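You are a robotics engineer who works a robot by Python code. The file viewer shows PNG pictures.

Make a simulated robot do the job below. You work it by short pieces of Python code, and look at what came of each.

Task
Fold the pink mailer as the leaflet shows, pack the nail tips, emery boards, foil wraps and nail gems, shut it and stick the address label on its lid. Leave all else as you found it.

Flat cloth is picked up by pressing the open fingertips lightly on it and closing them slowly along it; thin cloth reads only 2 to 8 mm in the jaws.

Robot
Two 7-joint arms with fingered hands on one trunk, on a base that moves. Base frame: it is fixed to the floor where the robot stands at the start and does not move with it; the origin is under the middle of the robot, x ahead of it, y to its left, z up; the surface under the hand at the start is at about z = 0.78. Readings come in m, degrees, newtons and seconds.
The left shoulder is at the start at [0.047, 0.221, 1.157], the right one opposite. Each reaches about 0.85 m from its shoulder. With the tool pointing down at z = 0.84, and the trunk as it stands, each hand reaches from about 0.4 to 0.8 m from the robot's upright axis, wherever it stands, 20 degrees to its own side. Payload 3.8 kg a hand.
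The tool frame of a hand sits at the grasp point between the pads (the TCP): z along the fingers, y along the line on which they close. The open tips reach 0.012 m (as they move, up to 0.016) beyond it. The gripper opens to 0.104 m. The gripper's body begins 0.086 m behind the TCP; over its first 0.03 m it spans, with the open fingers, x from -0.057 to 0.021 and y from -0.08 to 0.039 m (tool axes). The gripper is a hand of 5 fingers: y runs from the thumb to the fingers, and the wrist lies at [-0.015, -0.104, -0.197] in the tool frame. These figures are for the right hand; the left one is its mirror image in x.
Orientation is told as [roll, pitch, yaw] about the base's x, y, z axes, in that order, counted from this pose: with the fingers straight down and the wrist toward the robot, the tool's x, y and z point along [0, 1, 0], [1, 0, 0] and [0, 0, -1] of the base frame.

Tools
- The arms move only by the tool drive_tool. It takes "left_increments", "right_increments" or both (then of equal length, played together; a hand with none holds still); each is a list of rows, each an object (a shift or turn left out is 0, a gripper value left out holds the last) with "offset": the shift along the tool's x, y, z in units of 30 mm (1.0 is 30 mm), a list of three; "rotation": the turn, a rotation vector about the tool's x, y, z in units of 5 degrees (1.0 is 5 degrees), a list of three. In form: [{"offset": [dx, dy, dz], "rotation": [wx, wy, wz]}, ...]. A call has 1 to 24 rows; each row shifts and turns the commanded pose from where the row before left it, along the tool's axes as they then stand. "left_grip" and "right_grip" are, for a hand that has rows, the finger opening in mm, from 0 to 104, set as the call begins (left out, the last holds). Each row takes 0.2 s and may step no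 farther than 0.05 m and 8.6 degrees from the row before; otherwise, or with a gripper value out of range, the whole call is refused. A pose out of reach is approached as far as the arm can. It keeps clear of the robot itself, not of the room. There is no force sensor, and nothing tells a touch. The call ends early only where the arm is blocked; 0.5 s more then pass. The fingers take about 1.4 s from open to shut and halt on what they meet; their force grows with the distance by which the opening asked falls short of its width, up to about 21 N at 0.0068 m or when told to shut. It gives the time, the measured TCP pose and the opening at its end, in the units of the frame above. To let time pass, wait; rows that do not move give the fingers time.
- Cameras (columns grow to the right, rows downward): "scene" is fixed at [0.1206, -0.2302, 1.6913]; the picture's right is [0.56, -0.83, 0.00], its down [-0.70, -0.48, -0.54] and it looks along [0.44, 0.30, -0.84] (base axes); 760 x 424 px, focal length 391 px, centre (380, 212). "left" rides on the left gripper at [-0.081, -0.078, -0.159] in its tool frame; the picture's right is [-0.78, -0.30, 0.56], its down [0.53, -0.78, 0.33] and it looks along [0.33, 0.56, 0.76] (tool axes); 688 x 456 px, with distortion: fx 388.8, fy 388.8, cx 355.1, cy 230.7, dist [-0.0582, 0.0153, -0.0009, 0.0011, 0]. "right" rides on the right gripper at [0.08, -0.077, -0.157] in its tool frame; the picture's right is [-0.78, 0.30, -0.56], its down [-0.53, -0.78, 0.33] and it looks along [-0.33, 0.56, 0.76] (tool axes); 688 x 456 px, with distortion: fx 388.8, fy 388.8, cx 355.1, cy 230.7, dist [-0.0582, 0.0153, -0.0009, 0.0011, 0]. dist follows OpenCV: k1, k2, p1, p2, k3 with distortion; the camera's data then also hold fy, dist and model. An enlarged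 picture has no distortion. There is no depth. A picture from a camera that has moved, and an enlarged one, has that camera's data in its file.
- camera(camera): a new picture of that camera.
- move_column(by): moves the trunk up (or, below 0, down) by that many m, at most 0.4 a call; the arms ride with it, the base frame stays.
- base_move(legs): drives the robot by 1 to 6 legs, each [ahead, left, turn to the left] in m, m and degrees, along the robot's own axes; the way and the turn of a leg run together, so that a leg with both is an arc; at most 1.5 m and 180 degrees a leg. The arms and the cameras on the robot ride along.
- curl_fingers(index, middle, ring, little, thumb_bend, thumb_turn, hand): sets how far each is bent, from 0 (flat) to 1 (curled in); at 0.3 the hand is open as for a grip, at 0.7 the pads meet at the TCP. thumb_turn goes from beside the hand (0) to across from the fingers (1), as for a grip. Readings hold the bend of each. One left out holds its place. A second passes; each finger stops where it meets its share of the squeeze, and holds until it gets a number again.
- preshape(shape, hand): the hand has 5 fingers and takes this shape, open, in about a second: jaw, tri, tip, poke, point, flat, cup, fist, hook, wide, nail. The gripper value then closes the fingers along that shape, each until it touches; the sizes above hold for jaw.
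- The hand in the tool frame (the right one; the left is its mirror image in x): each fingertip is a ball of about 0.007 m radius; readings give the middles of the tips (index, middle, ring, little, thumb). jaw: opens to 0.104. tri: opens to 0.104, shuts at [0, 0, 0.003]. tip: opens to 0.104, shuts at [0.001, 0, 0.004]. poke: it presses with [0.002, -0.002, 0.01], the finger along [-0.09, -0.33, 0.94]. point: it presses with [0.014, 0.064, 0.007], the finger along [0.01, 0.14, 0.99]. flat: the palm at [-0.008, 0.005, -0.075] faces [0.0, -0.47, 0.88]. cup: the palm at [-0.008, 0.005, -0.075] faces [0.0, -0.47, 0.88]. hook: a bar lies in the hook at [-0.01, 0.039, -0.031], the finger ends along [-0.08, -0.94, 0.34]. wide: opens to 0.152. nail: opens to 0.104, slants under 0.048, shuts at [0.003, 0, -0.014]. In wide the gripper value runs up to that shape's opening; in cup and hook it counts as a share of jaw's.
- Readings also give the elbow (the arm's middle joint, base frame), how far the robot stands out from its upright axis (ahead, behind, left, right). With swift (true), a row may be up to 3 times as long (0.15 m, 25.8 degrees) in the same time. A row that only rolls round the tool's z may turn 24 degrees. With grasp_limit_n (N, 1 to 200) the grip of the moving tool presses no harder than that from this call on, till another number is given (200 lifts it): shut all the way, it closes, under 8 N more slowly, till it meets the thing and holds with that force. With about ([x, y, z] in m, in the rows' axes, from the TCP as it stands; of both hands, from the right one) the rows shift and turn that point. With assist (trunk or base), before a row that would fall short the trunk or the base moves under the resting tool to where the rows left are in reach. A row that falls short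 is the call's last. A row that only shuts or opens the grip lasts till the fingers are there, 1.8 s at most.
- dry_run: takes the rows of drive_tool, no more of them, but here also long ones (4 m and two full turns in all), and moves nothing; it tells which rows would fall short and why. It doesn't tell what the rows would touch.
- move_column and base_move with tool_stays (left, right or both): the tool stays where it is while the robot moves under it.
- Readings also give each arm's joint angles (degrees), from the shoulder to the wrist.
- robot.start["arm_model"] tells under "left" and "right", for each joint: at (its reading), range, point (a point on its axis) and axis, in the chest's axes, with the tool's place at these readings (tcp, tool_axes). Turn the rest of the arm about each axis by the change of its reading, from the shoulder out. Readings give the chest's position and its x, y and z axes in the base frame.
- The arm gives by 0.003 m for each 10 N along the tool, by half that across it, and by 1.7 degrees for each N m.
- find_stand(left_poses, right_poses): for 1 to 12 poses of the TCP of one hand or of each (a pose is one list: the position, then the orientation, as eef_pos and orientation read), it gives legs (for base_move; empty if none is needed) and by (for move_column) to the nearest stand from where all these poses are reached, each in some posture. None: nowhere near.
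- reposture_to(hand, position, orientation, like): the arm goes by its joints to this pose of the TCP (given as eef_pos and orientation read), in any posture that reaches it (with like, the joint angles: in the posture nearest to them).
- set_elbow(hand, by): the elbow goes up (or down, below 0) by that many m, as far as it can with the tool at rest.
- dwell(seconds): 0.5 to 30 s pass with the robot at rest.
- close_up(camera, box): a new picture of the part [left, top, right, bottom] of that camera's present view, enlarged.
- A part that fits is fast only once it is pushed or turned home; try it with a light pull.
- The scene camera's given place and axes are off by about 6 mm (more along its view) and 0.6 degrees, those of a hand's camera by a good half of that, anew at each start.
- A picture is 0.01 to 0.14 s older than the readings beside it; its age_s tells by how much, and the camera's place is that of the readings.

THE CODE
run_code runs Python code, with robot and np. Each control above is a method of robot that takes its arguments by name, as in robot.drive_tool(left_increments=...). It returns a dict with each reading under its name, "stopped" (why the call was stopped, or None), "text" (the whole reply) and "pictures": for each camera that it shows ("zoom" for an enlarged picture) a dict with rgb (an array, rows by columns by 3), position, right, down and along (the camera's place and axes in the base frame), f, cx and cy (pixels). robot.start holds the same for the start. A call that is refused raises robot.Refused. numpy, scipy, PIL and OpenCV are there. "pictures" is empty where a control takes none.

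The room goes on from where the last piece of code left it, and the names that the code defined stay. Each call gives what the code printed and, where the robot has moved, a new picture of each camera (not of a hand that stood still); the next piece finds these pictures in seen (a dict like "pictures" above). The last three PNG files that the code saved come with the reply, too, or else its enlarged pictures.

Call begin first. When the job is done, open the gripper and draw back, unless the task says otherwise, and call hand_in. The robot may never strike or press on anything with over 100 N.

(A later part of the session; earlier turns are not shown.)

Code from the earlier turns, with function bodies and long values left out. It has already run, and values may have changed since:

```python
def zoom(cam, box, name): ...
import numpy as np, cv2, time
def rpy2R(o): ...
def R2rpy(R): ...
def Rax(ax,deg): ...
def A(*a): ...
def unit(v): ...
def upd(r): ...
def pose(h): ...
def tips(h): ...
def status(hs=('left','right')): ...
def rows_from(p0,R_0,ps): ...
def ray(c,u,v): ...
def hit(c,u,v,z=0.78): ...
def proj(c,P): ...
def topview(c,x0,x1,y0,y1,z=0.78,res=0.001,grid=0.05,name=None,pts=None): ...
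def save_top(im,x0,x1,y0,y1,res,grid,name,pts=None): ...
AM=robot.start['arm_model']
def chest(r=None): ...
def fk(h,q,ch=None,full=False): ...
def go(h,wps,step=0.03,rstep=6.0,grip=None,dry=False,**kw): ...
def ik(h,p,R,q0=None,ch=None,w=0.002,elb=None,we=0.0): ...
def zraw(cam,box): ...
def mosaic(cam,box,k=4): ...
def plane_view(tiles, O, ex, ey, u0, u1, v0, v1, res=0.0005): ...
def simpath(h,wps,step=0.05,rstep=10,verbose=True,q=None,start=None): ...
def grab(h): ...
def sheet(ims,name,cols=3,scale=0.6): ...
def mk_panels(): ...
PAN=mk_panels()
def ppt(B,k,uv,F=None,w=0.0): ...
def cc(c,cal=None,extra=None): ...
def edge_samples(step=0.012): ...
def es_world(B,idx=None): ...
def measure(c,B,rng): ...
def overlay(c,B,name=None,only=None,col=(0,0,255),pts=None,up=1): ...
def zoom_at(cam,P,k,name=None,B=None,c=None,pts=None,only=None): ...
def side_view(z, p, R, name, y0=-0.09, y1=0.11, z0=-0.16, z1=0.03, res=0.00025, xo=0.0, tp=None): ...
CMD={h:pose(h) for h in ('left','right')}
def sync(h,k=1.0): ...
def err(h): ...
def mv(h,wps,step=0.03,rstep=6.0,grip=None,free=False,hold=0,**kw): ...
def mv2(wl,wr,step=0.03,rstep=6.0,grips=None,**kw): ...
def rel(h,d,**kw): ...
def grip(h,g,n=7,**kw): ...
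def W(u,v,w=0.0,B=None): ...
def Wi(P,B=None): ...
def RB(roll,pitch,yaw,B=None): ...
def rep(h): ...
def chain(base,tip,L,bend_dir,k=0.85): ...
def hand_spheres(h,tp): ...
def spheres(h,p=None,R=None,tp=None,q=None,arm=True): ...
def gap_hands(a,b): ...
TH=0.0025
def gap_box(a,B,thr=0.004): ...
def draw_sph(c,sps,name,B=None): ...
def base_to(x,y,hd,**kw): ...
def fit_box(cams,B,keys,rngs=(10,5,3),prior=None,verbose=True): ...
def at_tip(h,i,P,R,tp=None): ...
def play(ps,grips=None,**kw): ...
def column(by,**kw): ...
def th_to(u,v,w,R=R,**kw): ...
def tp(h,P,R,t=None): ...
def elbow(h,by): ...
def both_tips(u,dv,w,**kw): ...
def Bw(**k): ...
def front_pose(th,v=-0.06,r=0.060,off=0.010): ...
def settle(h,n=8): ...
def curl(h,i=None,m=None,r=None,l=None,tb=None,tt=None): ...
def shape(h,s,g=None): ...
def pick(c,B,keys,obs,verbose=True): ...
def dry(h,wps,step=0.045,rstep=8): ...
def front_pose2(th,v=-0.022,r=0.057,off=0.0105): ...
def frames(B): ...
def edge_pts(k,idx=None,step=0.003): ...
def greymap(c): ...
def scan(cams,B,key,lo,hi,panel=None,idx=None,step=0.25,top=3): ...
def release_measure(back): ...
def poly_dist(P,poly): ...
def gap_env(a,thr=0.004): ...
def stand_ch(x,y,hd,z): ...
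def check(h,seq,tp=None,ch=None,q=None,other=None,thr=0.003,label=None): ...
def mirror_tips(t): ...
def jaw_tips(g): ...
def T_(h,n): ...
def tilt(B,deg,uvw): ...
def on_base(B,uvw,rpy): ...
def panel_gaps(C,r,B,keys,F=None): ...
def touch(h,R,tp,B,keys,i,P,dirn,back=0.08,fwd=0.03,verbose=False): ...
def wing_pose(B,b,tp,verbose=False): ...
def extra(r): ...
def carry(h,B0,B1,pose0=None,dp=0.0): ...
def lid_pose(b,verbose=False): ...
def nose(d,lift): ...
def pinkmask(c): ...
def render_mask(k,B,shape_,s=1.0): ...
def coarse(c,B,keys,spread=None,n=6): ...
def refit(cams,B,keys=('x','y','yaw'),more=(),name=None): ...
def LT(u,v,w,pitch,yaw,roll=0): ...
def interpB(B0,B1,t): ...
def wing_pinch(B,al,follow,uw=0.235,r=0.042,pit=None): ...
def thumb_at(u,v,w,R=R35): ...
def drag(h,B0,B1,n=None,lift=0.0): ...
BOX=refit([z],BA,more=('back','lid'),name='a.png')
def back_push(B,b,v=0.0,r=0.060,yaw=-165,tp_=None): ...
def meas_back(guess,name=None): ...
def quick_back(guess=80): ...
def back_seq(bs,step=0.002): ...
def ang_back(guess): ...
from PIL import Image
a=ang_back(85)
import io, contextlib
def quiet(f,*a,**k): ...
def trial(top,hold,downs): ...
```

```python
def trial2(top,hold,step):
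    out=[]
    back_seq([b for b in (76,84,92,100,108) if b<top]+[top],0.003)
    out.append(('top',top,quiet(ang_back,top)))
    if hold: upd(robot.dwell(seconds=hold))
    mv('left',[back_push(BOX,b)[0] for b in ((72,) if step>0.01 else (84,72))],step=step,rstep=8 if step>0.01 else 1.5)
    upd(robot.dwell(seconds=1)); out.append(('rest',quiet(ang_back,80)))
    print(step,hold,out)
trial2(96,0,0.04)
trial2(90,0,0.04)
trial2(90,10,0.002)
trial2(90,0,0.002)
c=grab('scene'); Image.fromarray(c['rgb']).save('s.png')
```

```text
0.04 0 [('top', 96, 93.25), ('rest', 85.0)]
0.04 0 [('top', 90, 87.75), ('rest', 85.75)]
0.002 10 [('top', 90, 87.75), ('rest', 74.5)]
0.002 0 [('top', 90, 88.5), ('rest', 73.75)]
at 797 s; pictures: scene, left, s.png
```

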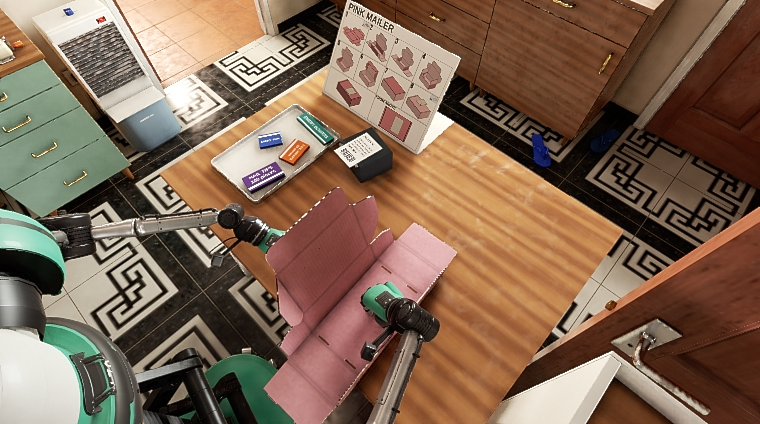

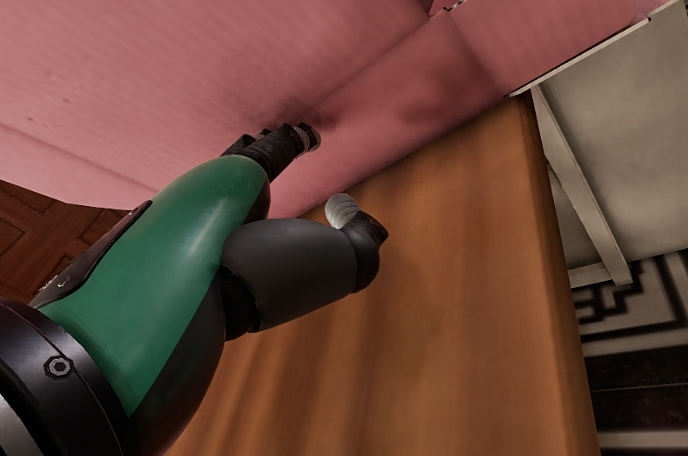

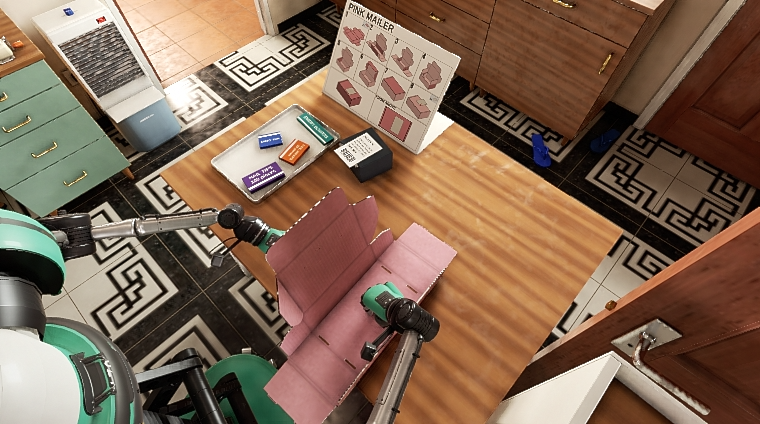

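```python
trial2(94,0,0.04)
BOX['back']=85.5
print(AM['left']['range'])
for nm,off in (('fingers inside',265),('wrench thumb inside',21),('pinch thumb inside',85)):
  for pit in (0,-20,-40):
    q=None; out=[]
    for al in (47,20,-10,-40,-60):
        P=ppt(Bw(dustL=max(al,-30)),'dustL',[(0.245,0.109+0.04)])[0]
        q,e,er,pts=ik('left',P,rpy2R([0,pit,al+off]),q)
        out.append('%d:%s'%(al,'ok' if e<0.001 and er<0.5 else '%.0f/%.0f'%(e*1000,er)))
    print(nm,pit,out,q.round(0))
```

```text
0.04 0 [('top', 94, 91.5), ('rest', 74.25)]
[[-66.0, 170.0], [-23.0, 147.0], [-147.0, 147.0], [2.0, 144.0], [-164.0, 164.0], [-115.0, 115.0], [-172.0, 172.0]]
fingers inside 0 ['47:ok', '20:ok', '-10:ok', '-40:ok', '-60:ok'] [  42.   16.  -36.  105.   81. -114.  -67.]
fingers inside -20 ['47:ok', '20:ok', '-10:ok', '-40:ok', '-60:ok'] [  38.   14.  -28.   95.   93. -114.  -73.]
fingers inside -40 ['47:ok', '20:ok', '-10:ok', '-40:ok', '-60:ok'] [  36.   13.  -25.   83.  106. -114.  -78.]
wrench thumb inside 0 ['47:42/21', '20:18/9', '-10:ok', '-40:ok', '-60:4/3'] [   4.   -4.  -37.  139.  163.  104. -171.]
wrench thumb inside -20 ['47:47/23', '20:12/5', '-10:ok', '-40:ok', '-60:17/2'] [   0.   16.  -42.  143.  163.   80. -155.]
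wrench thumb inside -40 ['47:50/23', '20:6/3', '-10:ok', '-40:ok', '-60:10/2'] [   7.   44.  -61.  143.  134.   60. -113.]
pinch thumb inside 0 ['47:ok', '20:ok', '-10:ok', '-40:25/14', '-60:25/17'] [ 161.  -22. -136.  137.   83.  -40. -171.]
pinch thumb inside -20 ['47:ok', '20:ok', '-10:9/4', '-40:23/11', '-60:24/14'] [ 137.  -22. -128.  127.   88.  -86. -171.]
pinch thumb inside -40 ['47:31/15', '20:30/14', '-10:26/13', '-40:24/12', '-60:24/12'] [ 118.  -22. -129.  118.   84. -114. -171.]
at 801 s; pictures: scene, 875_zoom.png, 879_zoom.png
```

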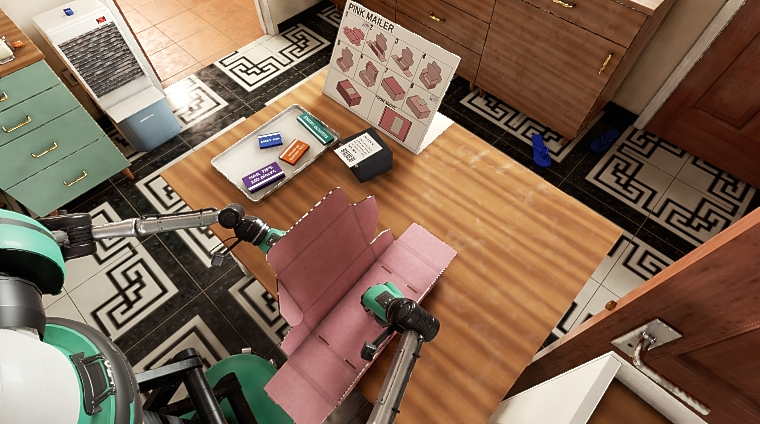

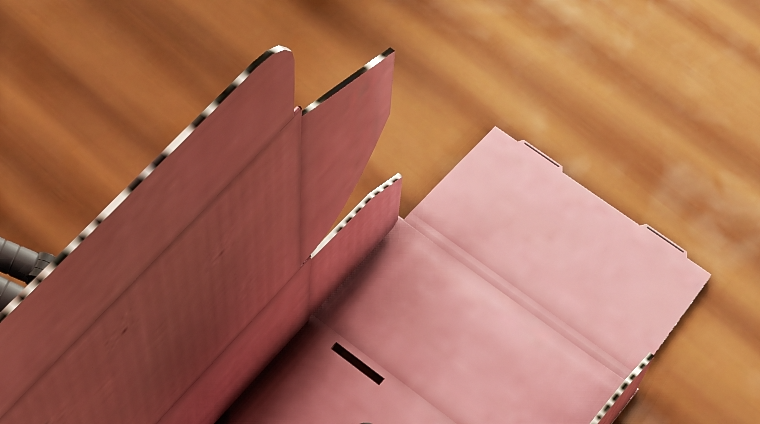

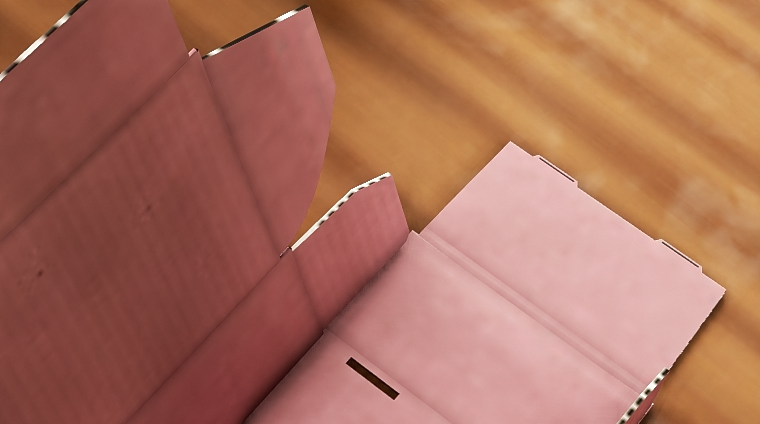

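```python
BOX['back']=74.5
def SG(h): return 1 if h=='left' else -1
def SD(h): return 'L' if h=='left' else 'R'
def ear_pose(h,B,which,al,r=0.052,ht=0.025,pit=-35,dy=0,off=0.0,tipv=None):
    sg=SG(h); k=which+'ear'+SD(h); B2=dict(B); B2[k]=al; su=1 if which=='b' else -1
    P=ppt(B2,k,[(su*(0.076+ht),sg*(0.117+r))],w=-TH-0.007-off)[0]
    return at_tip(h,0,P,RB(0,pit,sg*(-90+dy),B),(T_(h,'point')[0] if tipv is None else tipv)),B2
def roll_pose(h,B,s,a,b,pit,g,d=0.045,u=-0.005,off=0.0):
    sg=SG(h); X=SD(h); B2=dict(B); B2['side'+X]=s; B2['spine'+X]=a; B2['inner'+X]=b
    P=ppt(B2,'inner'+X,[(u,sg*(0.199+d))],w=-TH-0.007-off)[0]
    return at_tip(h,1,P,RB(0,pit,-90*sg,B),T_(h,g)[1]),B2
ROLL=[(0,0,0,-65,104,0.055,0.008),(15,6,5,-58,104,0.05,0),(41,18,16,-45,104,0.045,0),(65,18,16,-40,104,0.045,0),(90,18,16,-35,104,0.045,0),(90,35,30,-30,90,0.048,0),(90,55,40,-22,62,0.052,0),(90,75,45,-8,54,0.052,0),(90,90,55,0,40,0.054,0),(90,90,76,0,24,0.055,0),(90,90,90,0,11,0.055,0)]
def test_all(h,B,ch,hold):
    oh='right' if h=='left' else 'left'
    q,e,er,pts=ik(oh,*hold,None,ch); print('hold',q.round(0),round(e,4),round(er,1),pts[3].round(2))
    oth=spheres(oh,*hold,tp=T_(oh,20),arm=False); print(gap_box(oth,B),gap_env(oth))
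    q=None
    for w in 'bf':
        for al in (0,45,90,131):
            tg,B2=ear_pose(h,B,w,al); q=check(h,[('%sear%d'%(w,al),tg,B2)],T_(h,'point'),ch,q,oth)
    B=dict(B); B['bear'+SD(h)]=90; B['fear'+SD(h)]=90
    for s,a,b,pit,g,d,off in ROLL:
        tg,B2=roll_pose(h,B,s,a,b,pit,g,d,off=off); q=check(h,[('roll%d/%d/%d'%(s,a,b),tg,B2)],T_(h,g),ch,q,oth)
B45=Bw(x=0.378,y=0.0,yaw=45)
test_all('left',B45,None,(W(-0.02,-0.035,0.007,B45),RB(0,0.5,-5,B45)))
# wing against the side flap's sweep
def wing_clear(B):
    pp=A(PAN['dustL']['pts']); pp=np.vstack([np.linspace(a,b,8) for a,b in zip(pp,np.roll(pp,-1,0))])
    R,t=frames(B)['base']; L=(ppt(B,'dustL',pp)-t)@R
    rad=np.where(L[:,1]>0.12,np.hypot(L[:,1]-0.12,L[:,2]),0.072+np.hypot(L[:,1]-0.12,L[:,2]-0.072))
    return (L[rad<0.153,0]-0.073).min()
for b in (86,74.5,70,66): print(b,[round(wing_clear(Bw(back=b,dustL=w))*1000,1) for w in (47,40,30,20,0)])
```

```text
hold [ 47.  20. -51.  74.  58. -58. -26.] 0.0 0.0 [ 0.  -0.2  1. ]
['base:index3(in) -4'] ['table:index3 -2']
bear0 [-31.  52. -15. 116.  75.  10. -42.]  elb [-0.02  0.6   1.03] (0.2, 'index3', 'index1') ['table:middle2 2'] ['bearL:index2(out) -5']
bear45 [-27.  53. -24. 120. 102.  16. -69.]  elb [-0.01  0.6   1.03] (0.18, 'index3', 'index1') [] ['bearL:index3(out) 0']
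bear90 [-14.  53. -34. 120. 119.  21. -84.]  elb [0.02 0.58 1.01] (0.144, 'index3', 'index1') [] ['bearL:index3(out) 0']
bear131 [ -4.  51. -40. 115. 127.  20. -90.]  elb [0.05 0.56 1.  ] (0.108, 'index3', 'index1') [] ['bearL:index3(out) -0']
fear0 [-18.  44. -50. 123. 106.  33. -89.]  elb [-0.02  0.56  0.99] (0.15, 'index2', 'cam') [] ['fearL:index2(out) -5', 'innerL:middle2(in) 2']
fear45 [-17.  49. -46. 123. 109.  31. -85.]  elb [0.   0.57 1.  ] (0.15, 'index2', 'cam') [] ['fearL:index3(out) -0']
fear90 [-10.  48. -46. 119. 117.  28. -89.]  elb [0.02 0.56 0.99] (0.13, 'index3', 'thumb1') [] ['fearL:index3(out) 0']
fear131 [ -2.  43. -49. 116. 125.  28. -95.]  elb [0.04 0.54 0.97] (0.094, 'index3', 'thumb1') [] ['fearL:index3(out) 0']
roll0/0/0 [  2.  46. -80.  84.  59.  78. -31.]  elb [0.04 0.54 0.98] (0.258, 'index3', 'cam') [] ['innerL:middle2(out) -8']
roll15/6/5 [  1.  58. -79. 107.  68.  68. -42.]  elb [0.06 0.58 1.02] (0.219, 'index3', 'cam') [] ['innerL:index2(out) -8']
roll41/18/16 [  5.  69. -75. 132.  96.  53. -64.]  elb [0.08 0.6  1.07] (0.152, 'index3', 'cam') [] ['innerL:middle2(out) -0']
roll65/18/16 [ 13.  68. -72. 137. 119.  48. -80.]  elb [0.1  0.59 1.07] (0.106, 'index2', 'cam') [] ['innerL:middle3(out) 0']
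roll90/18/16 [ 24.  61. -71. 135. 142.  47. -95.]  elb [0.13 0.57 1.05] (0.066, 'index2', 'cam') [] ['innerL:middle3(out) -0']
roll90/35/30 [  31.   57.  -72.  132.  157.   48. -103.]  elb [0.15 0.54 1.04] (0.056, 'index1', 'cam') [] ['innerL:middle3(out) 0']
roll90/55/40 [  96.   42. -135.  126.  163.   56.  -64.] UNREACH 0.004 3.1 elb [0.27 0.45 1.18] (0.053, 'index1', 'cam') [] ['sideL:thumb3(out) 3', 'innerL:middle3(out) -0']
roll90/75/45 [ 106.   35. -146.  122.  163.   43.  -50.] UNREACH 0.013 12.3 elb [0.27 0.42 1.23] (0.051, 'palm', 'cam') [] ['sideL:thumb3(out) 2', 'innerL:middle3(out) 0']
roll90/90/55 [ 105.   35. -146.  117.  163.   35.  -48.] UNREACH 0.016 16.8 elb [0.27 0.42 1.22] (0.058, 'palm', 'cam') [] ['fearL:thumb3(out) 3', 'sideL:thumb3(out) -0', 'innerL:index3(out) -0']
roll90/90/76 [ 103.   35. -146.  117.  163.   37.  -49.] UNREACH 0.016 15.9 elb [0.27 0.42 1.21] (0.067, 'palm', 'cam') [] ['sideL:thumb3(out) 1', 'innerL:index3(out) -0']
roll90/90/90 [ 102.   36. -146.  118.  163.   38.  -50.] UNREACH 0.016 15.5 elb [0.27 0.42 1.21] (0.072, 'palm', 'cam') [] ['sideL:thumb3(out) 1', 'innerL:index3(out) -0']
86 [np.float64(-34.5), np.float64(-29.0), np.float64(-20.1), np.float64(-10.2), np.float64(7.1)]
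74.5 [np.float64(-5.7), np.float64(-0.4), np.float64(8.2), np.float64(15.9), np.float64(21.8)]
70 [np.float64(5.8), np.float64(10.9), np.float64(17.9), np.float64(23.0), np.float64(27.4)]
66 [np.float64(15.8), np.float64(19.7), np.float64(24.8), np.float64(28.6), np.float64(32.2)]
at 801 s; pictures: none, as the robot has not moved
```

```python
rel('left',Rax('z',BOX['yaw'])@A(0.05,0.02,0.015),step=0.02)
dry('left',[(A(0.26,0.22,0.90),CMD['left'][1]),(A(0.20,0.32,0.95),rpy2R([0,-30,-70]))])
mv('left',[(A(0.26,0.22,0.90),CMD['left'][1]),(A(0.20,0.32,0.95),rpy2R([0,-30,-70]))],free=True)
rel('right',(0,0,0.03),step=0.008); sync('right')
z=zoom_at('scene',W(0,0,0.05),2.0)
BOX=refit([z],BOX,more=('back',),name='z.png')
tg=on_base(BOX,(-0.0765,-0.025,0.042),(0,-3,5))
up=(tg[0]+A(0,0,0.065),tg[1])
dry('right',[(CMD['right'][0]+A(0,0,0.07),CMD['right'][1]),up,tg])
status()
```

```text
left 6 every row is in reach
{'x': 0.3492, 'y': -0.0556, 'yaw': 85.1142, 'back': 71.6457} n 75 med 0.56
right 7 every row is in reach
left [0.2016, 0.322, 0.9497] [0.2, -29.9, -70.2] open 0.0482 fingers J [-50.9, 18.3, 47.9, 142.8, 108.1, -67.8, -68.3] elb [-0.1727, 0.5367, 1.0316]
right [0.3477, -0.0749, 0.8197] [0.2, 0.8, 72.5] open 0.0201 jaw J [53.2, 25.1, -52.3, 70.5, 82.2, -73.9, -64.4] elb [0.0079, -0.2276, 1.0327]
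t 805.6 stopped None base [-0.1215, 0.1646, -19.7] chest [-0.1258, 0.1661, 1.2055]
at 806 s; pictures: scene, right, left, z.png
```

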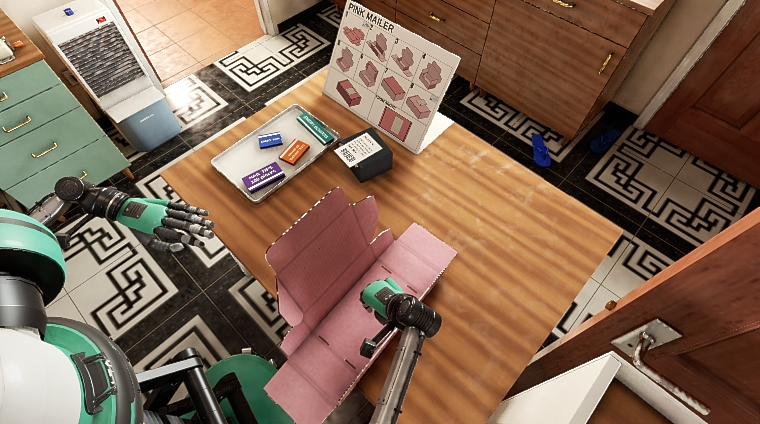

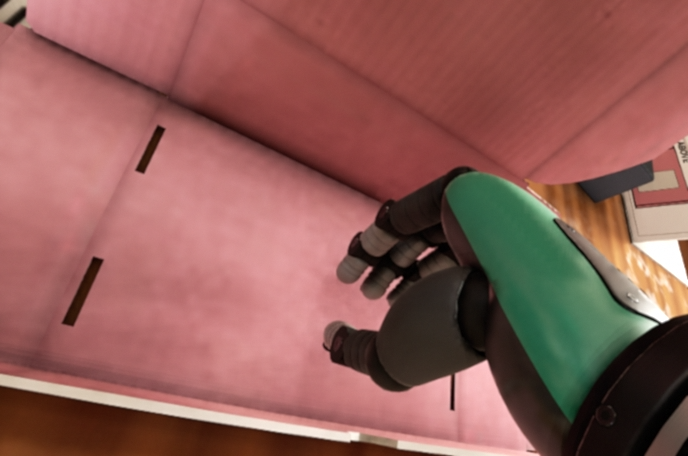

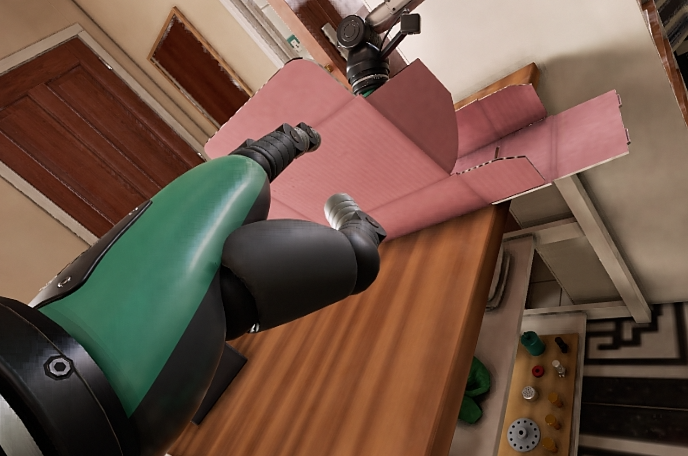

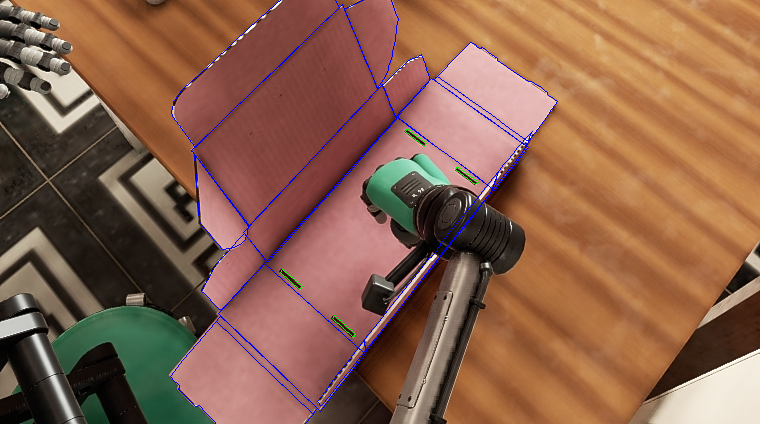

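```python
mv('right',[(CMD['right'][0]+A(0,0,0.07),CMD['right'][1]),up],step=0.02,grip=45,hold=2)
mv('right',tg,step=0.012,free=True)
grip('right',0,8); rep('right')
B1=Bw(x=0.378,y=0.0,yaw=45)
drag('right',BOX,B1)
z=zoom_at('scene',W(0,0,0.05,B1),2.0)
BOX=refit([z],dict(B1,yaw=50),more=('back',),name='z.png'); rep('right')
```

```text
right err mm [-0.6  0.2  1.1] deg [ 0.2  0.  -0.1] bend [0.7, 0.71, 0.71, 0.71, 0.7, 1.0] J [64.6, 15.1, -49.6, 37.5, 88.2, -89.0, -98.5] elb [0.0644, -0.1933, 1.0711]
[-0.0394, -0.2515, 1.0185]
{'x': 0.3833, 'y': 0.0008, 'yaw': 41.556, 'back': 74.3028} n 77 med 0.41
right err mm [ 0.2 -0.4 -0.9] deg [0.2 0.1 0.3] bend [0.7, 0.71, 0.72, 0.71, 0.69, 1.0] J [45.1, 32.9, -49.9, 86.6, 73.4, -60.2, -38.2] elb [-0.0394, -0.2515, 1.0185]
at 816 s; pictures: scene, right, z.png
```

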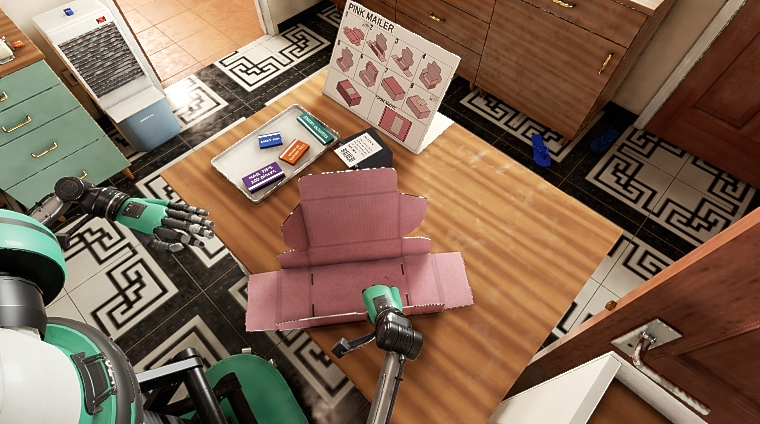

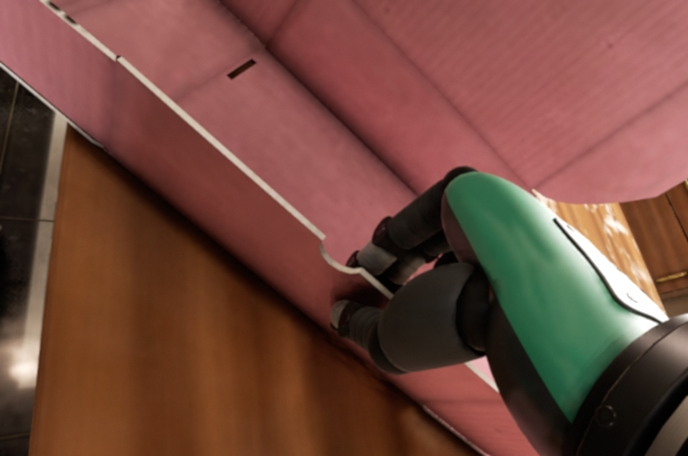

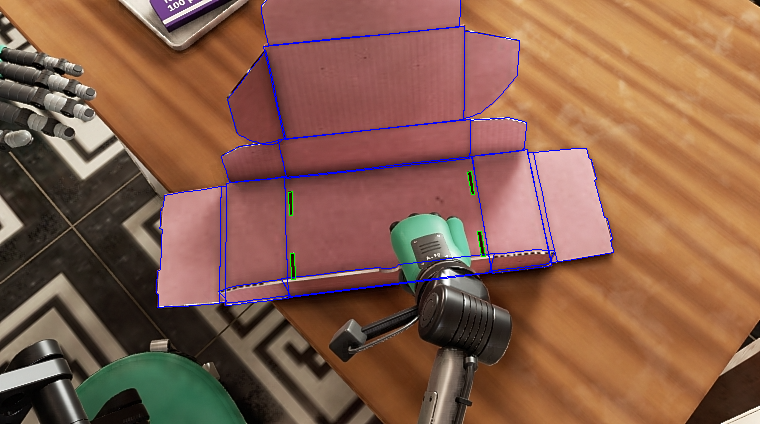

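```python
drag('right',BOX,Bw(x=0.374,y=0.0,yaw=47),n=4)
grip('right',45,6); rel('right',(0,0,0.07),step=0.02,free=True)
z=zoom_at('scene',W(0,0,0.05),2.0)
BOX=refit([z],Bw(x=0.375,yaw=45),more=('back',),name='z.png')
zr=grab('right')
scan([z],BOX,'front',65,105); scan([zr],BOX,'front',65,105)
overlay(zr,BOX,'r.png');
```

```text
[-0.0359, -0.2484, 1.019]
{'x': 0.3735, 'y': -0.0007, 'yaw': 45.7351, 'back': 74.9417} n 80 med 0.53
front [(np.float64(87.0), np.float32(0.23)), (np.float64(103.5), np.float32(0.02)), (np.float64(74.0), np.float32(0.01))]
front [(np.float64(85.8), np.float32(0.35)), (np.float64(67.5), np.float32(0.07)), (np.float64(93.0), np.float32(0.01))]
at 821 s; pictures: scene, right, z.png, r.png
```

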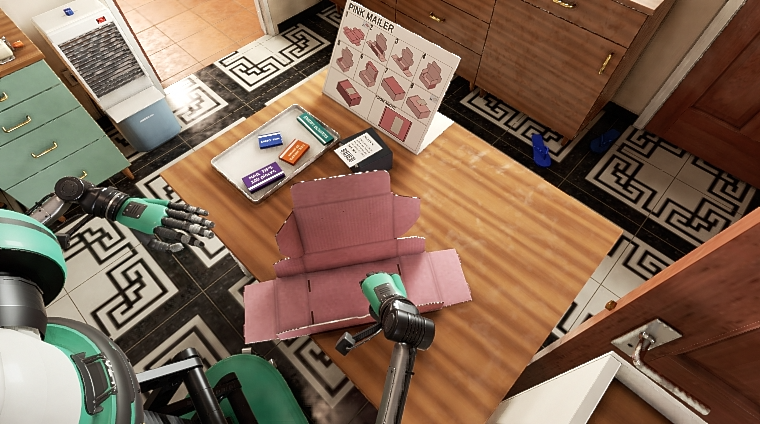

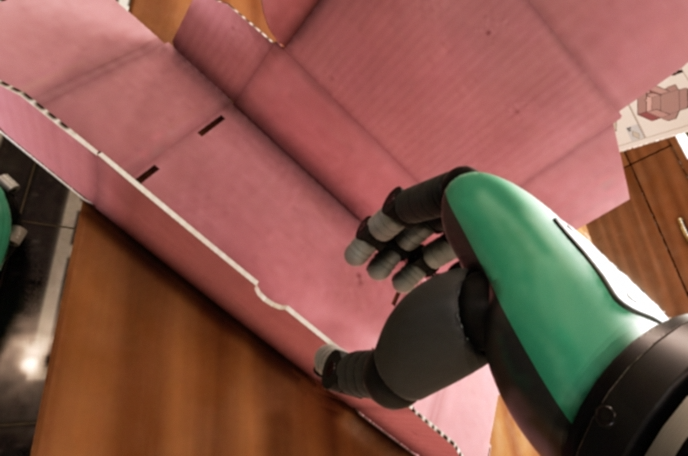

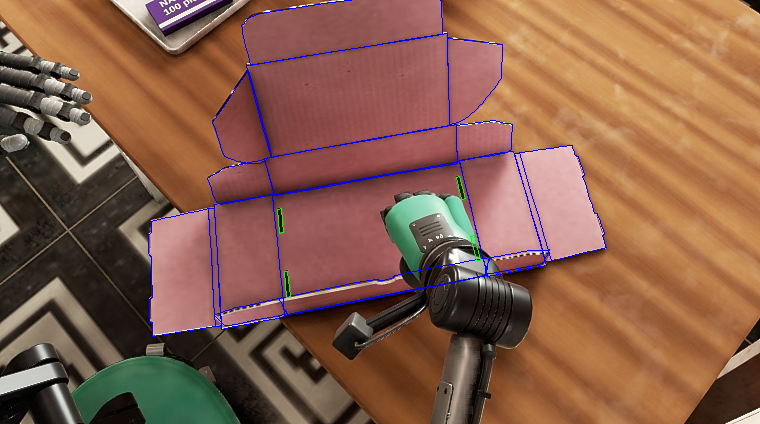

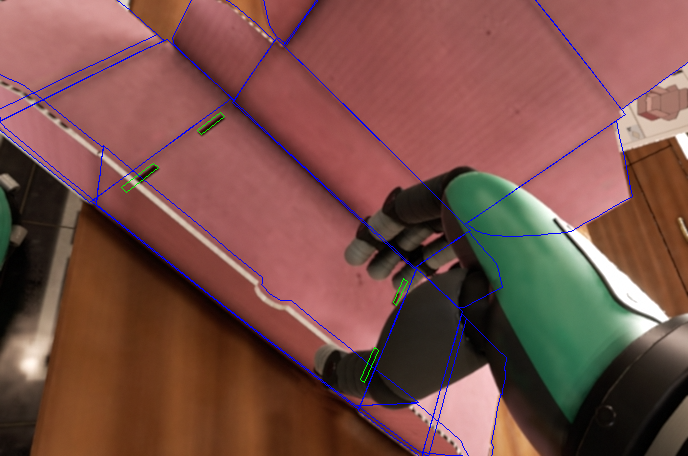

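```python
BOX['front']=86.5
def hold_pose(h,u=-0.005,v=0.035,w=0.007,B=None): return (W(u,-SG(h)*-v if False else SG(h)*v,w,B),RB(0,0.5,0,B))
def hold(h,u=-0.005,v=0.035,g=40):
    tg=hold_pose(h,u,v); a=spheres(h,*tg,tp=T_(h,g),arm=False); print('hold gaps',gap_box(a,BOX,0.008))
    mv(h,(tg[0]+A(0,0,0.105),tg[1]),grip=g,step=0.02); mv(h,(tg[0]+A(0,0,0.02),tg[1]),step=0.02,free=True); mv(h,tg,step=0.004); rep(h)
hold('right')
def Rfrom(z,y):
    z=unit(z); y=unit(A(y)-z*np.dot(y,z)); return np.c_[np.cross(y,z),y,z]
def wrench(B,al,tw,g=12,r=0.012,uw=0.225):
    B2=dict(B,dustL=al); F=frames(B2); Rw=F['dustL'][0]; ax=Rw[:,0]; d=Rw[:,1]; n=-Rw[:,2]
    R=Rax(ax,-tw)@Rfrom(-d,n) if np.dot(np.cross(d,n),ax)<0 else Rax(ax,tw)@Rfrom(-d,n)
    P=ppt(B2,'dustL',[(uw,0.109+r)],F,w=-TH-0.007)[0]
    return at_tip('left',1,P,R,T_('left',g)[1]),B2
oth=spheres('right')
for tw in (0,20,35,45,55):
    tg,B2=wrench(BOX,47,tw); print(tw,R2rpy(tg[1]).round(0),tg[1][:,2].round(2),tg[1][:,1].round(2),gap_box(spheres('left',*tg,tp=T_('left',12),arm=False),B2,0.02))
```

```text
hold gaps ['base:index3(in) -4']
right err mm [ 0.8 -0.3  4.8] deg [ 0.3 -0.4  0.3] bend [0.55, 0.55, 0.54, 0.55, 0.55, 1.0] J [51.2, 19.1, -55.4, 70.0, 65.7, -57.1, -33.4] elb [0.0155, -0.1976, 1.019]
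0 [-79.  10.  94.] [ 0.98  0.03 -0.19] [-0.06  0.98 -0.17] ['lid:index3(in) 7', 'dustL:index3(out) -0']
20 [-83.  13.  74.] [ 0.94 -0.31 -0.12] [ 0.28  0.93 -0.23] ['lid:index3(in) 7', 'dustL:index3(out) -0']
35 [-87.  14.  58.] [ 0.84 -0.54 -0.05] [ 0.51  0.82 -0.25] ['lid:index3(in) 7', 'dustL:thumb2(in) -6']
45 [-89.  15.  48.] [ 0.74 -0.67 -0.01] [ 0.65  0.72 -0.26] ['lid:index3(in) 7', 'dustL:thumb2(out) -10']
55 [-92.  15.  37.] [ 0.62 -0.79  0.04] [ 0.77  0.59 -0.25] ['lid:index3(in) 7', 'dustL:thumb2(out) -10']
at 826 s; pictures: scene, right
```

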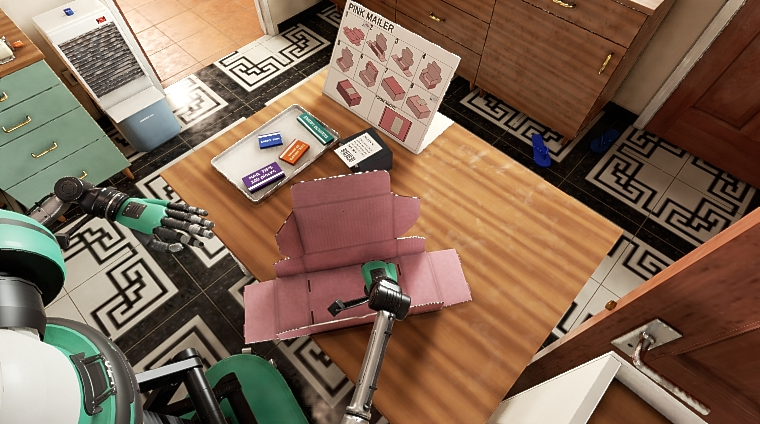

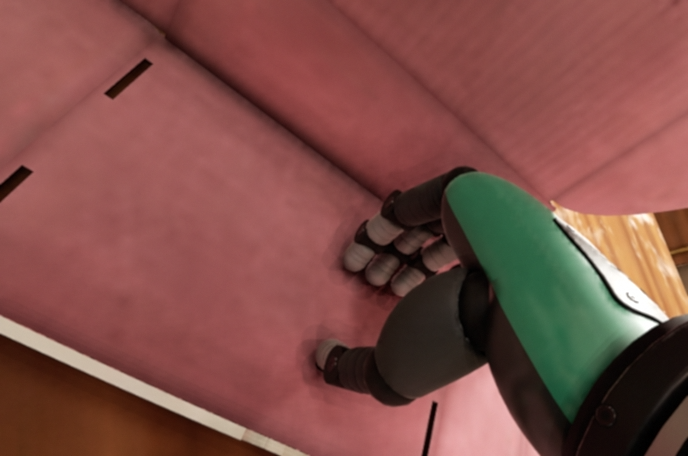

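```python
def tw_touch(B,al,g,r=0.012):
    for tw in np.arange(0,80,1.0):
        tg,B2=wrench(B,al,tw,g,r); N,C,rr=spheres('left',*tg,tp=T_('left',g),arm=False); m=np.array([n.startswith('thumb') for n in N])
        if panel_gaps(C[m],rr[m],B2,['dustL'],frames(B2)).min()<0: return tw
print([ (g,tw_touch(BOX,20,g)) for g in (8,12,20,30)])
G=20; TW=tw_touch(BOX,20,G)
tg0,B2=wrench(BOX,47,18,G); dW=frames(B2)['dustL'][0][:,1]; nW=-frames(B2)['dustL'][0][:,2]
pre=(tg0[0]+dW*0.075+nW*0.004,tg0[1])
seq=[('pre',pre,B2),('in',(tg0[0]+nW*0.004,tg0[1]),B2)]+[('al%d'%al,)+wrench(BOX,al,TW,G) for al in (47,25,0,-20,-40)]
for q0 in (None,[0,30,-40,120,-60,60,100],[20,30,-40,120,20,-60,0]):
    check('left',seq,T_('left',G),None,q0,oth); print()
```

```text
[(8, np.float64(23.0)), (12, np.float64(29.0)), (20, np.float64(37.0)), (30, np.float64(51.0))]
pre [-37. -22. -34. 125.  72.  55.  -9.]  elb [-0.2   0.29  0.99] (0.134, 'thumb2', 'cam') [] []
in [-21. -22. -23. 118.  84.  53. -16.]  elb [-0.14  0.27  0.95] (0.12, 'wrist', 'cam') [] []
al47 [-26.  -8. -19. 127. 104.  37. -20.]  elb [-0.15  0.35  0.94] (0.148, 'thumb2', 'cam') [] ['dustL:index3(out) -0']
al25 [-27.  17. -11. 129. 126.  22. -15.]  elb [-0.1   0.47  0.95] (0.165, 'ring3', 'palm') [] ['dustL:index3(out) -0']
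al0 [-23.  30.  -2. 118. 136. -10.  -7.]  elb [-0.05  0.53  0.96] (0.166, 'ring3', 'palm') [] ['dustL:index3(out) -0']
al-20 [-12.  35.  -2. 102. 142. -37.  -6.]  elb [0.   0.53 0.96] (0.164, 'ring3', 'palm') [] ['dustL:index3(out) -0']
al-40 [  7.  36. -10.  81. 143. -64.  -6.]  elb [0.08 0.5  0.96] (0.159, 'ring2', 'index1') [] ['dustL:index3(out) -0']

pre [-37. -22. -34. 125.  72.  55.  -9.]  elb [-0.2   0.29  0.99] (0.134, 'thumb2', 'cam') [] []
in [-21. -22. -23. 118.  84.  53. -16.]  elb [-0.14  0.27  0.95] (0.12, 'wrist', 'cam') [] []
al47 [-26.  -8. -19. 127. 104.  37. -20.]  elb [-0.15  0.35  0.94] (0.148, 'thumb2', 'cam') [] ['dustL:index3(out) -0']
al25 [-27.  17. -11. 129. 126.  22. -15.]  elb [-0.1   0.47  0.95] (0.165, 'ring3', 'palm') [] ['dustL:index3(out) -0']
al0 [-23.  30.  -2. 118. 136. -10.  -7.]  elb [-0.05  0.53  0.96] (0.166, 'ring3', 'palm') [] ['dustL:index3(out) -0']
al-20 [-12.  35.  -2. 102. 142. -37.  -6.]  elb [0.   0.53 0.96] (0.164, 'ring3', 'palm') [] ['dustL:index3(out) -0']
al-40 [  7.  36. -10.  81. 143. -64.  -6.]  elb [0.08 0.5  0.96] (0.159, 'ring2', 'index1') [] ['dustL:index3(out) -0']

pre [  -1.   16.  -54.  125.  -75. -102.  170.]  elb [-0.01  0.42  0.91] (0.134, 'thumb2', 'cam') [] []
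in [  5.  17. -46. 118. -66. -95. 171.]  elb [0.02 0.41 0.91] (0.12, 'wrist', 'cam') [] []
al47 [-13.  20. -33. 127. -66. -64. 171.]  elb [-0.04  0.46  0.93] (0.148, 'thumb2', 'cam') [] ['dustL:index3(out) -0']
al25 [-26.  22. -14. 129. -57. -25. 171.]  elb [-0.09  0.49  0.95] (0.165, 'ring3', 'palm') [] ['dustL:index3(out) -0']
al0 [-23.  30.  -2. 118. -42.  10. 171.]  elb [-0.05  0.53  0.96] (0.166, 'ring3', 'palm') [] ['dustL:index3(out) -0']
al-20 [-12.  37.  -4. 102. -34.  36. 171.]  elb [0.01 0.54 0.97] (0.164, 'ring3', 'palm') [] ['dustL:index3(out) -0']
al-40 [  8.  39. -14.  81. -32.  63. 171.]  elb [0.08 0.51 0.97] (0.159, 'ring2', 'index1') [] ['dustL:index3(out) -0']
at 826 s; pictures: none, as the robot has not moved
```

```python
shape('left','jaw',48)
tg0,B2=wrench(BOX,47,38,G)
pre=(tg0[0]+dW*0.075,tg0[1])
check('left',[('pre',pre,B2),('mid',(tg0[0]+dW*0.035,tg0[1]),B2),('in',tg0,B2)],T_('left',48),None,None,oth,0.012)
path=[pre,tg0]+[wrench(BOX,al,TW,G)[0] for al in (25,0,-20,-40)]
dry('left',path)
try:
    r=upd(robot.reposture_to(hand='left',position=list(map(float,pre[0]+A(-0.01,0.03,0.0))),orientation=list(map(float,R2rpy(pre[1]))),like=[-25,10,-30,135,100,45,-30])); sync('left'); print(r['stopped'])
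except robot.Refused as e: print(e)
dry('left',path); status()
```

```text
pre [-48. -20. -25. 135.  78.  24.  -7.]  elb [-0.24  0.32  1.02] (0.131, 'thumb3', 'cam') [] []
mid [-39. -22. -19. 131.  92.  22. -19.]  elb [-0.21  0.3   0.99] (0.133, 'thumb3', 'cam') [] ['dustL:index3(out) 11']
in [-31. -21. -15. 127. 103.  23. -27.]  elb [-0.18  0.3   0.97] (0.139, 'thumb2', 'cam') [] ['dustL:thumb2(in) 8']
left 8 left hand would fall short: row 3, 4, 5 (row 3: the arm would meet the robot's body; short by 0.049 m and 36.0 degrees; another posture of the arm reaches the last pose; with assist the robot looks for a place from which the rows are in reach)
None
left 16 every row is in reach
left [0.2681, 0.1846, 0.9567] [-87.6, 14.6, 54.9] open 0.0481 jaw J [-38.7, 11.3, -29.7, 138.9, 95.8, 50.7, -5.7] elb [-0.172, 0.4615, 0.9751]
right [0.396, -0.0286, 0.7953] [0.0, -0.1, 46.0] open 0.0405 jaw J [51.8, 19.7, -56.7, 70.2, 66.6, -56.4, -33.0] elb [0.0191, -0.2, 1.0195]
t 832.6 stopped None base [-0.1215, 0.1646, -19.7] chest [-0.1258, 0.1641, 1.2038]
at 833 s; pictures: scene, left
```

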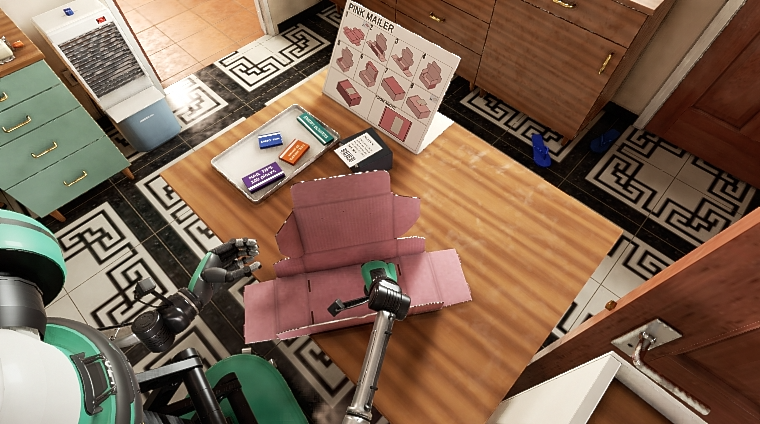

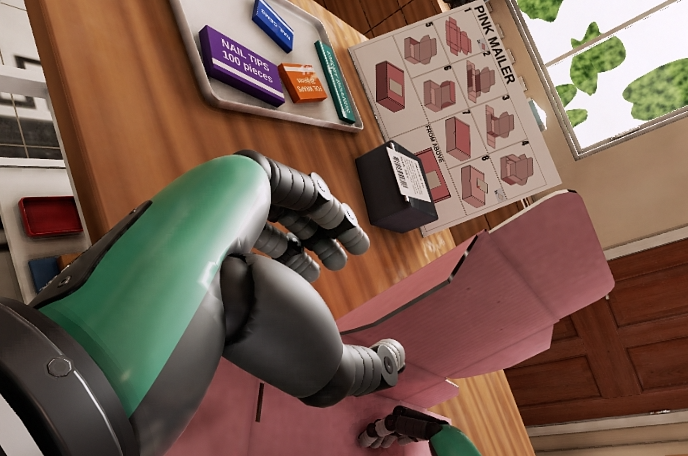

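```python
VIEWS={}
c=grab('left'); VIEWS['L1']=c
VIEWS['L1items']=zoom_at('left',A(0.6,0.44,0.8),3.0,c=c); VIEWS['L1label']=zoom_at('left',A(0.70,0.23,0.85),5.0,c=c)
mv('left',[pre,tg0],step=0.012)
c=grab('left'); overlay(c,BOX,'l0.png',only=['dustL','lid'])
grip('left',G,4)
mv('left',[wrench(BOX,al,TW,G)[0] for al in (35,20,5,-10)],step=0.006,rstep=3); rep('left')
z=zoom_at('scene',W(0.05,0.05,0.1),2.5,'z.png',Bw(dustL=-10))
```

```text
left err mm [ 1.4 -0.  -0.1] deg [-0.2  0.1  0.3] bend [0.66, 0.65, 0.66, 0.7, 0.64, 1.0] J [-17.7, 17.9, 7.2, 111.0, 114.6, -34.2, 9.9] elb [-0.0589, 0.4745, 0.9337]
at 842 s; pictures: scene, left, l0.png, z.png
```

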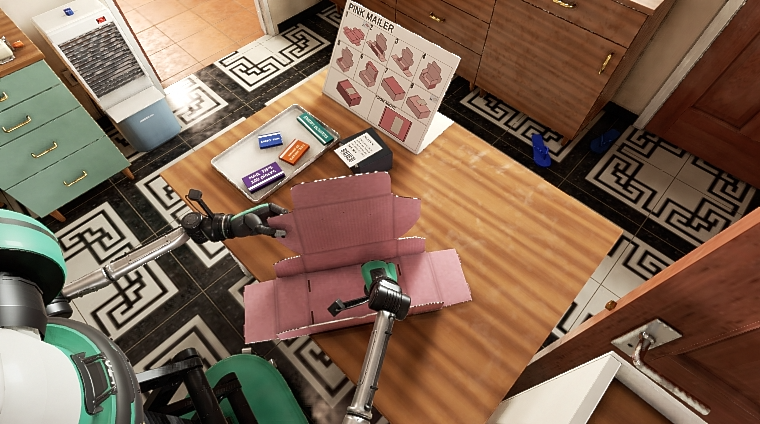

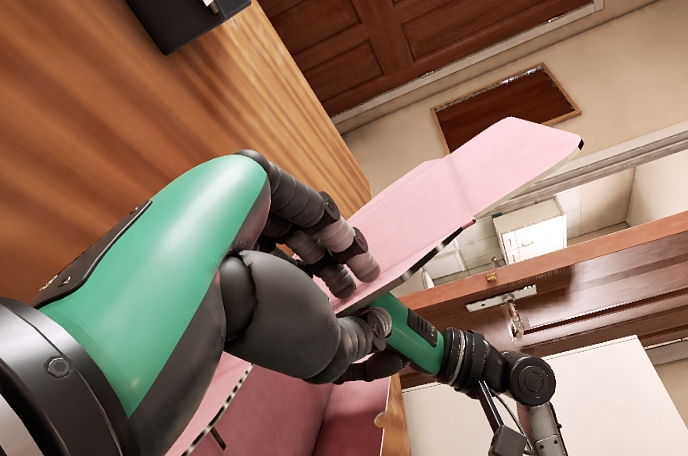

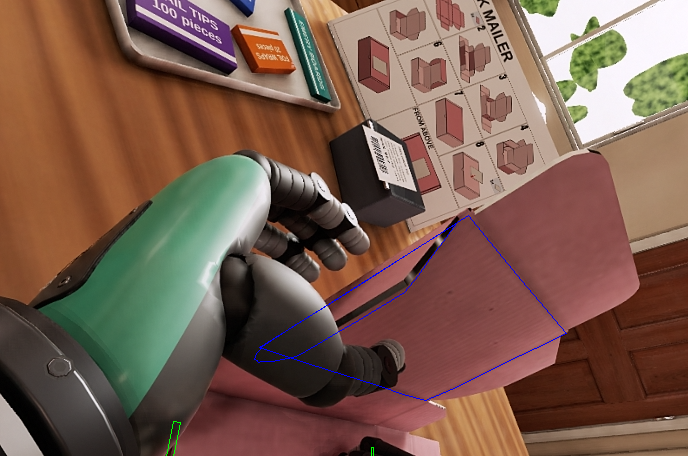

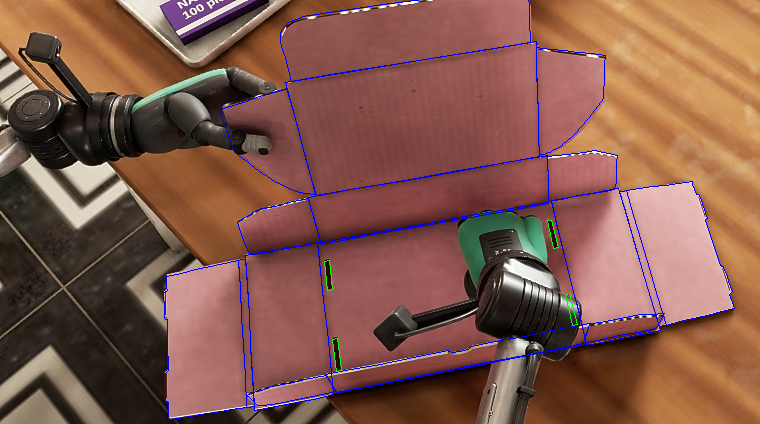

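```python
def wing_try(top):
    mv('left',[wrench(BOX,al,TW,G)[0] for al in np.linspace(-10,top,3)],step=0.006,rstep=3,grip=G)
    z=zoom_at('scene',ppt(BOX,'dustL',[(0.25,0.12)])[0],5); scan([z],BOX,'dustL',-50,50)
    mv('left',[wrench(BOX,al,TW,G)[0] for al in (-10,8)],step=0.01,rstep=5)
    grip('left',45,4)
    z=zoom_at('scene',ppt(BOX,'dustL',[(0.25,0.12)])[0],5); BOX['dustL']=scan([z],BOX,'dustL',-50,50); overlay(z,BOX,'z.png')
wing_try(-30)
```

```text
dustL [(np.float64(-31.8), np.float32(0.1)), (np.float64(38.5), np.float32(0.08)), (np.float64(-19.0), np.float32(0.03))]
dustL [(np.float64(45.0), np.float32(0.08)), (np.float64(-34.8), np.float32(0.06)), (np.float64(5.0), np.float32(0.06))]
at 848 s; pictures: scene, left, z.png
```

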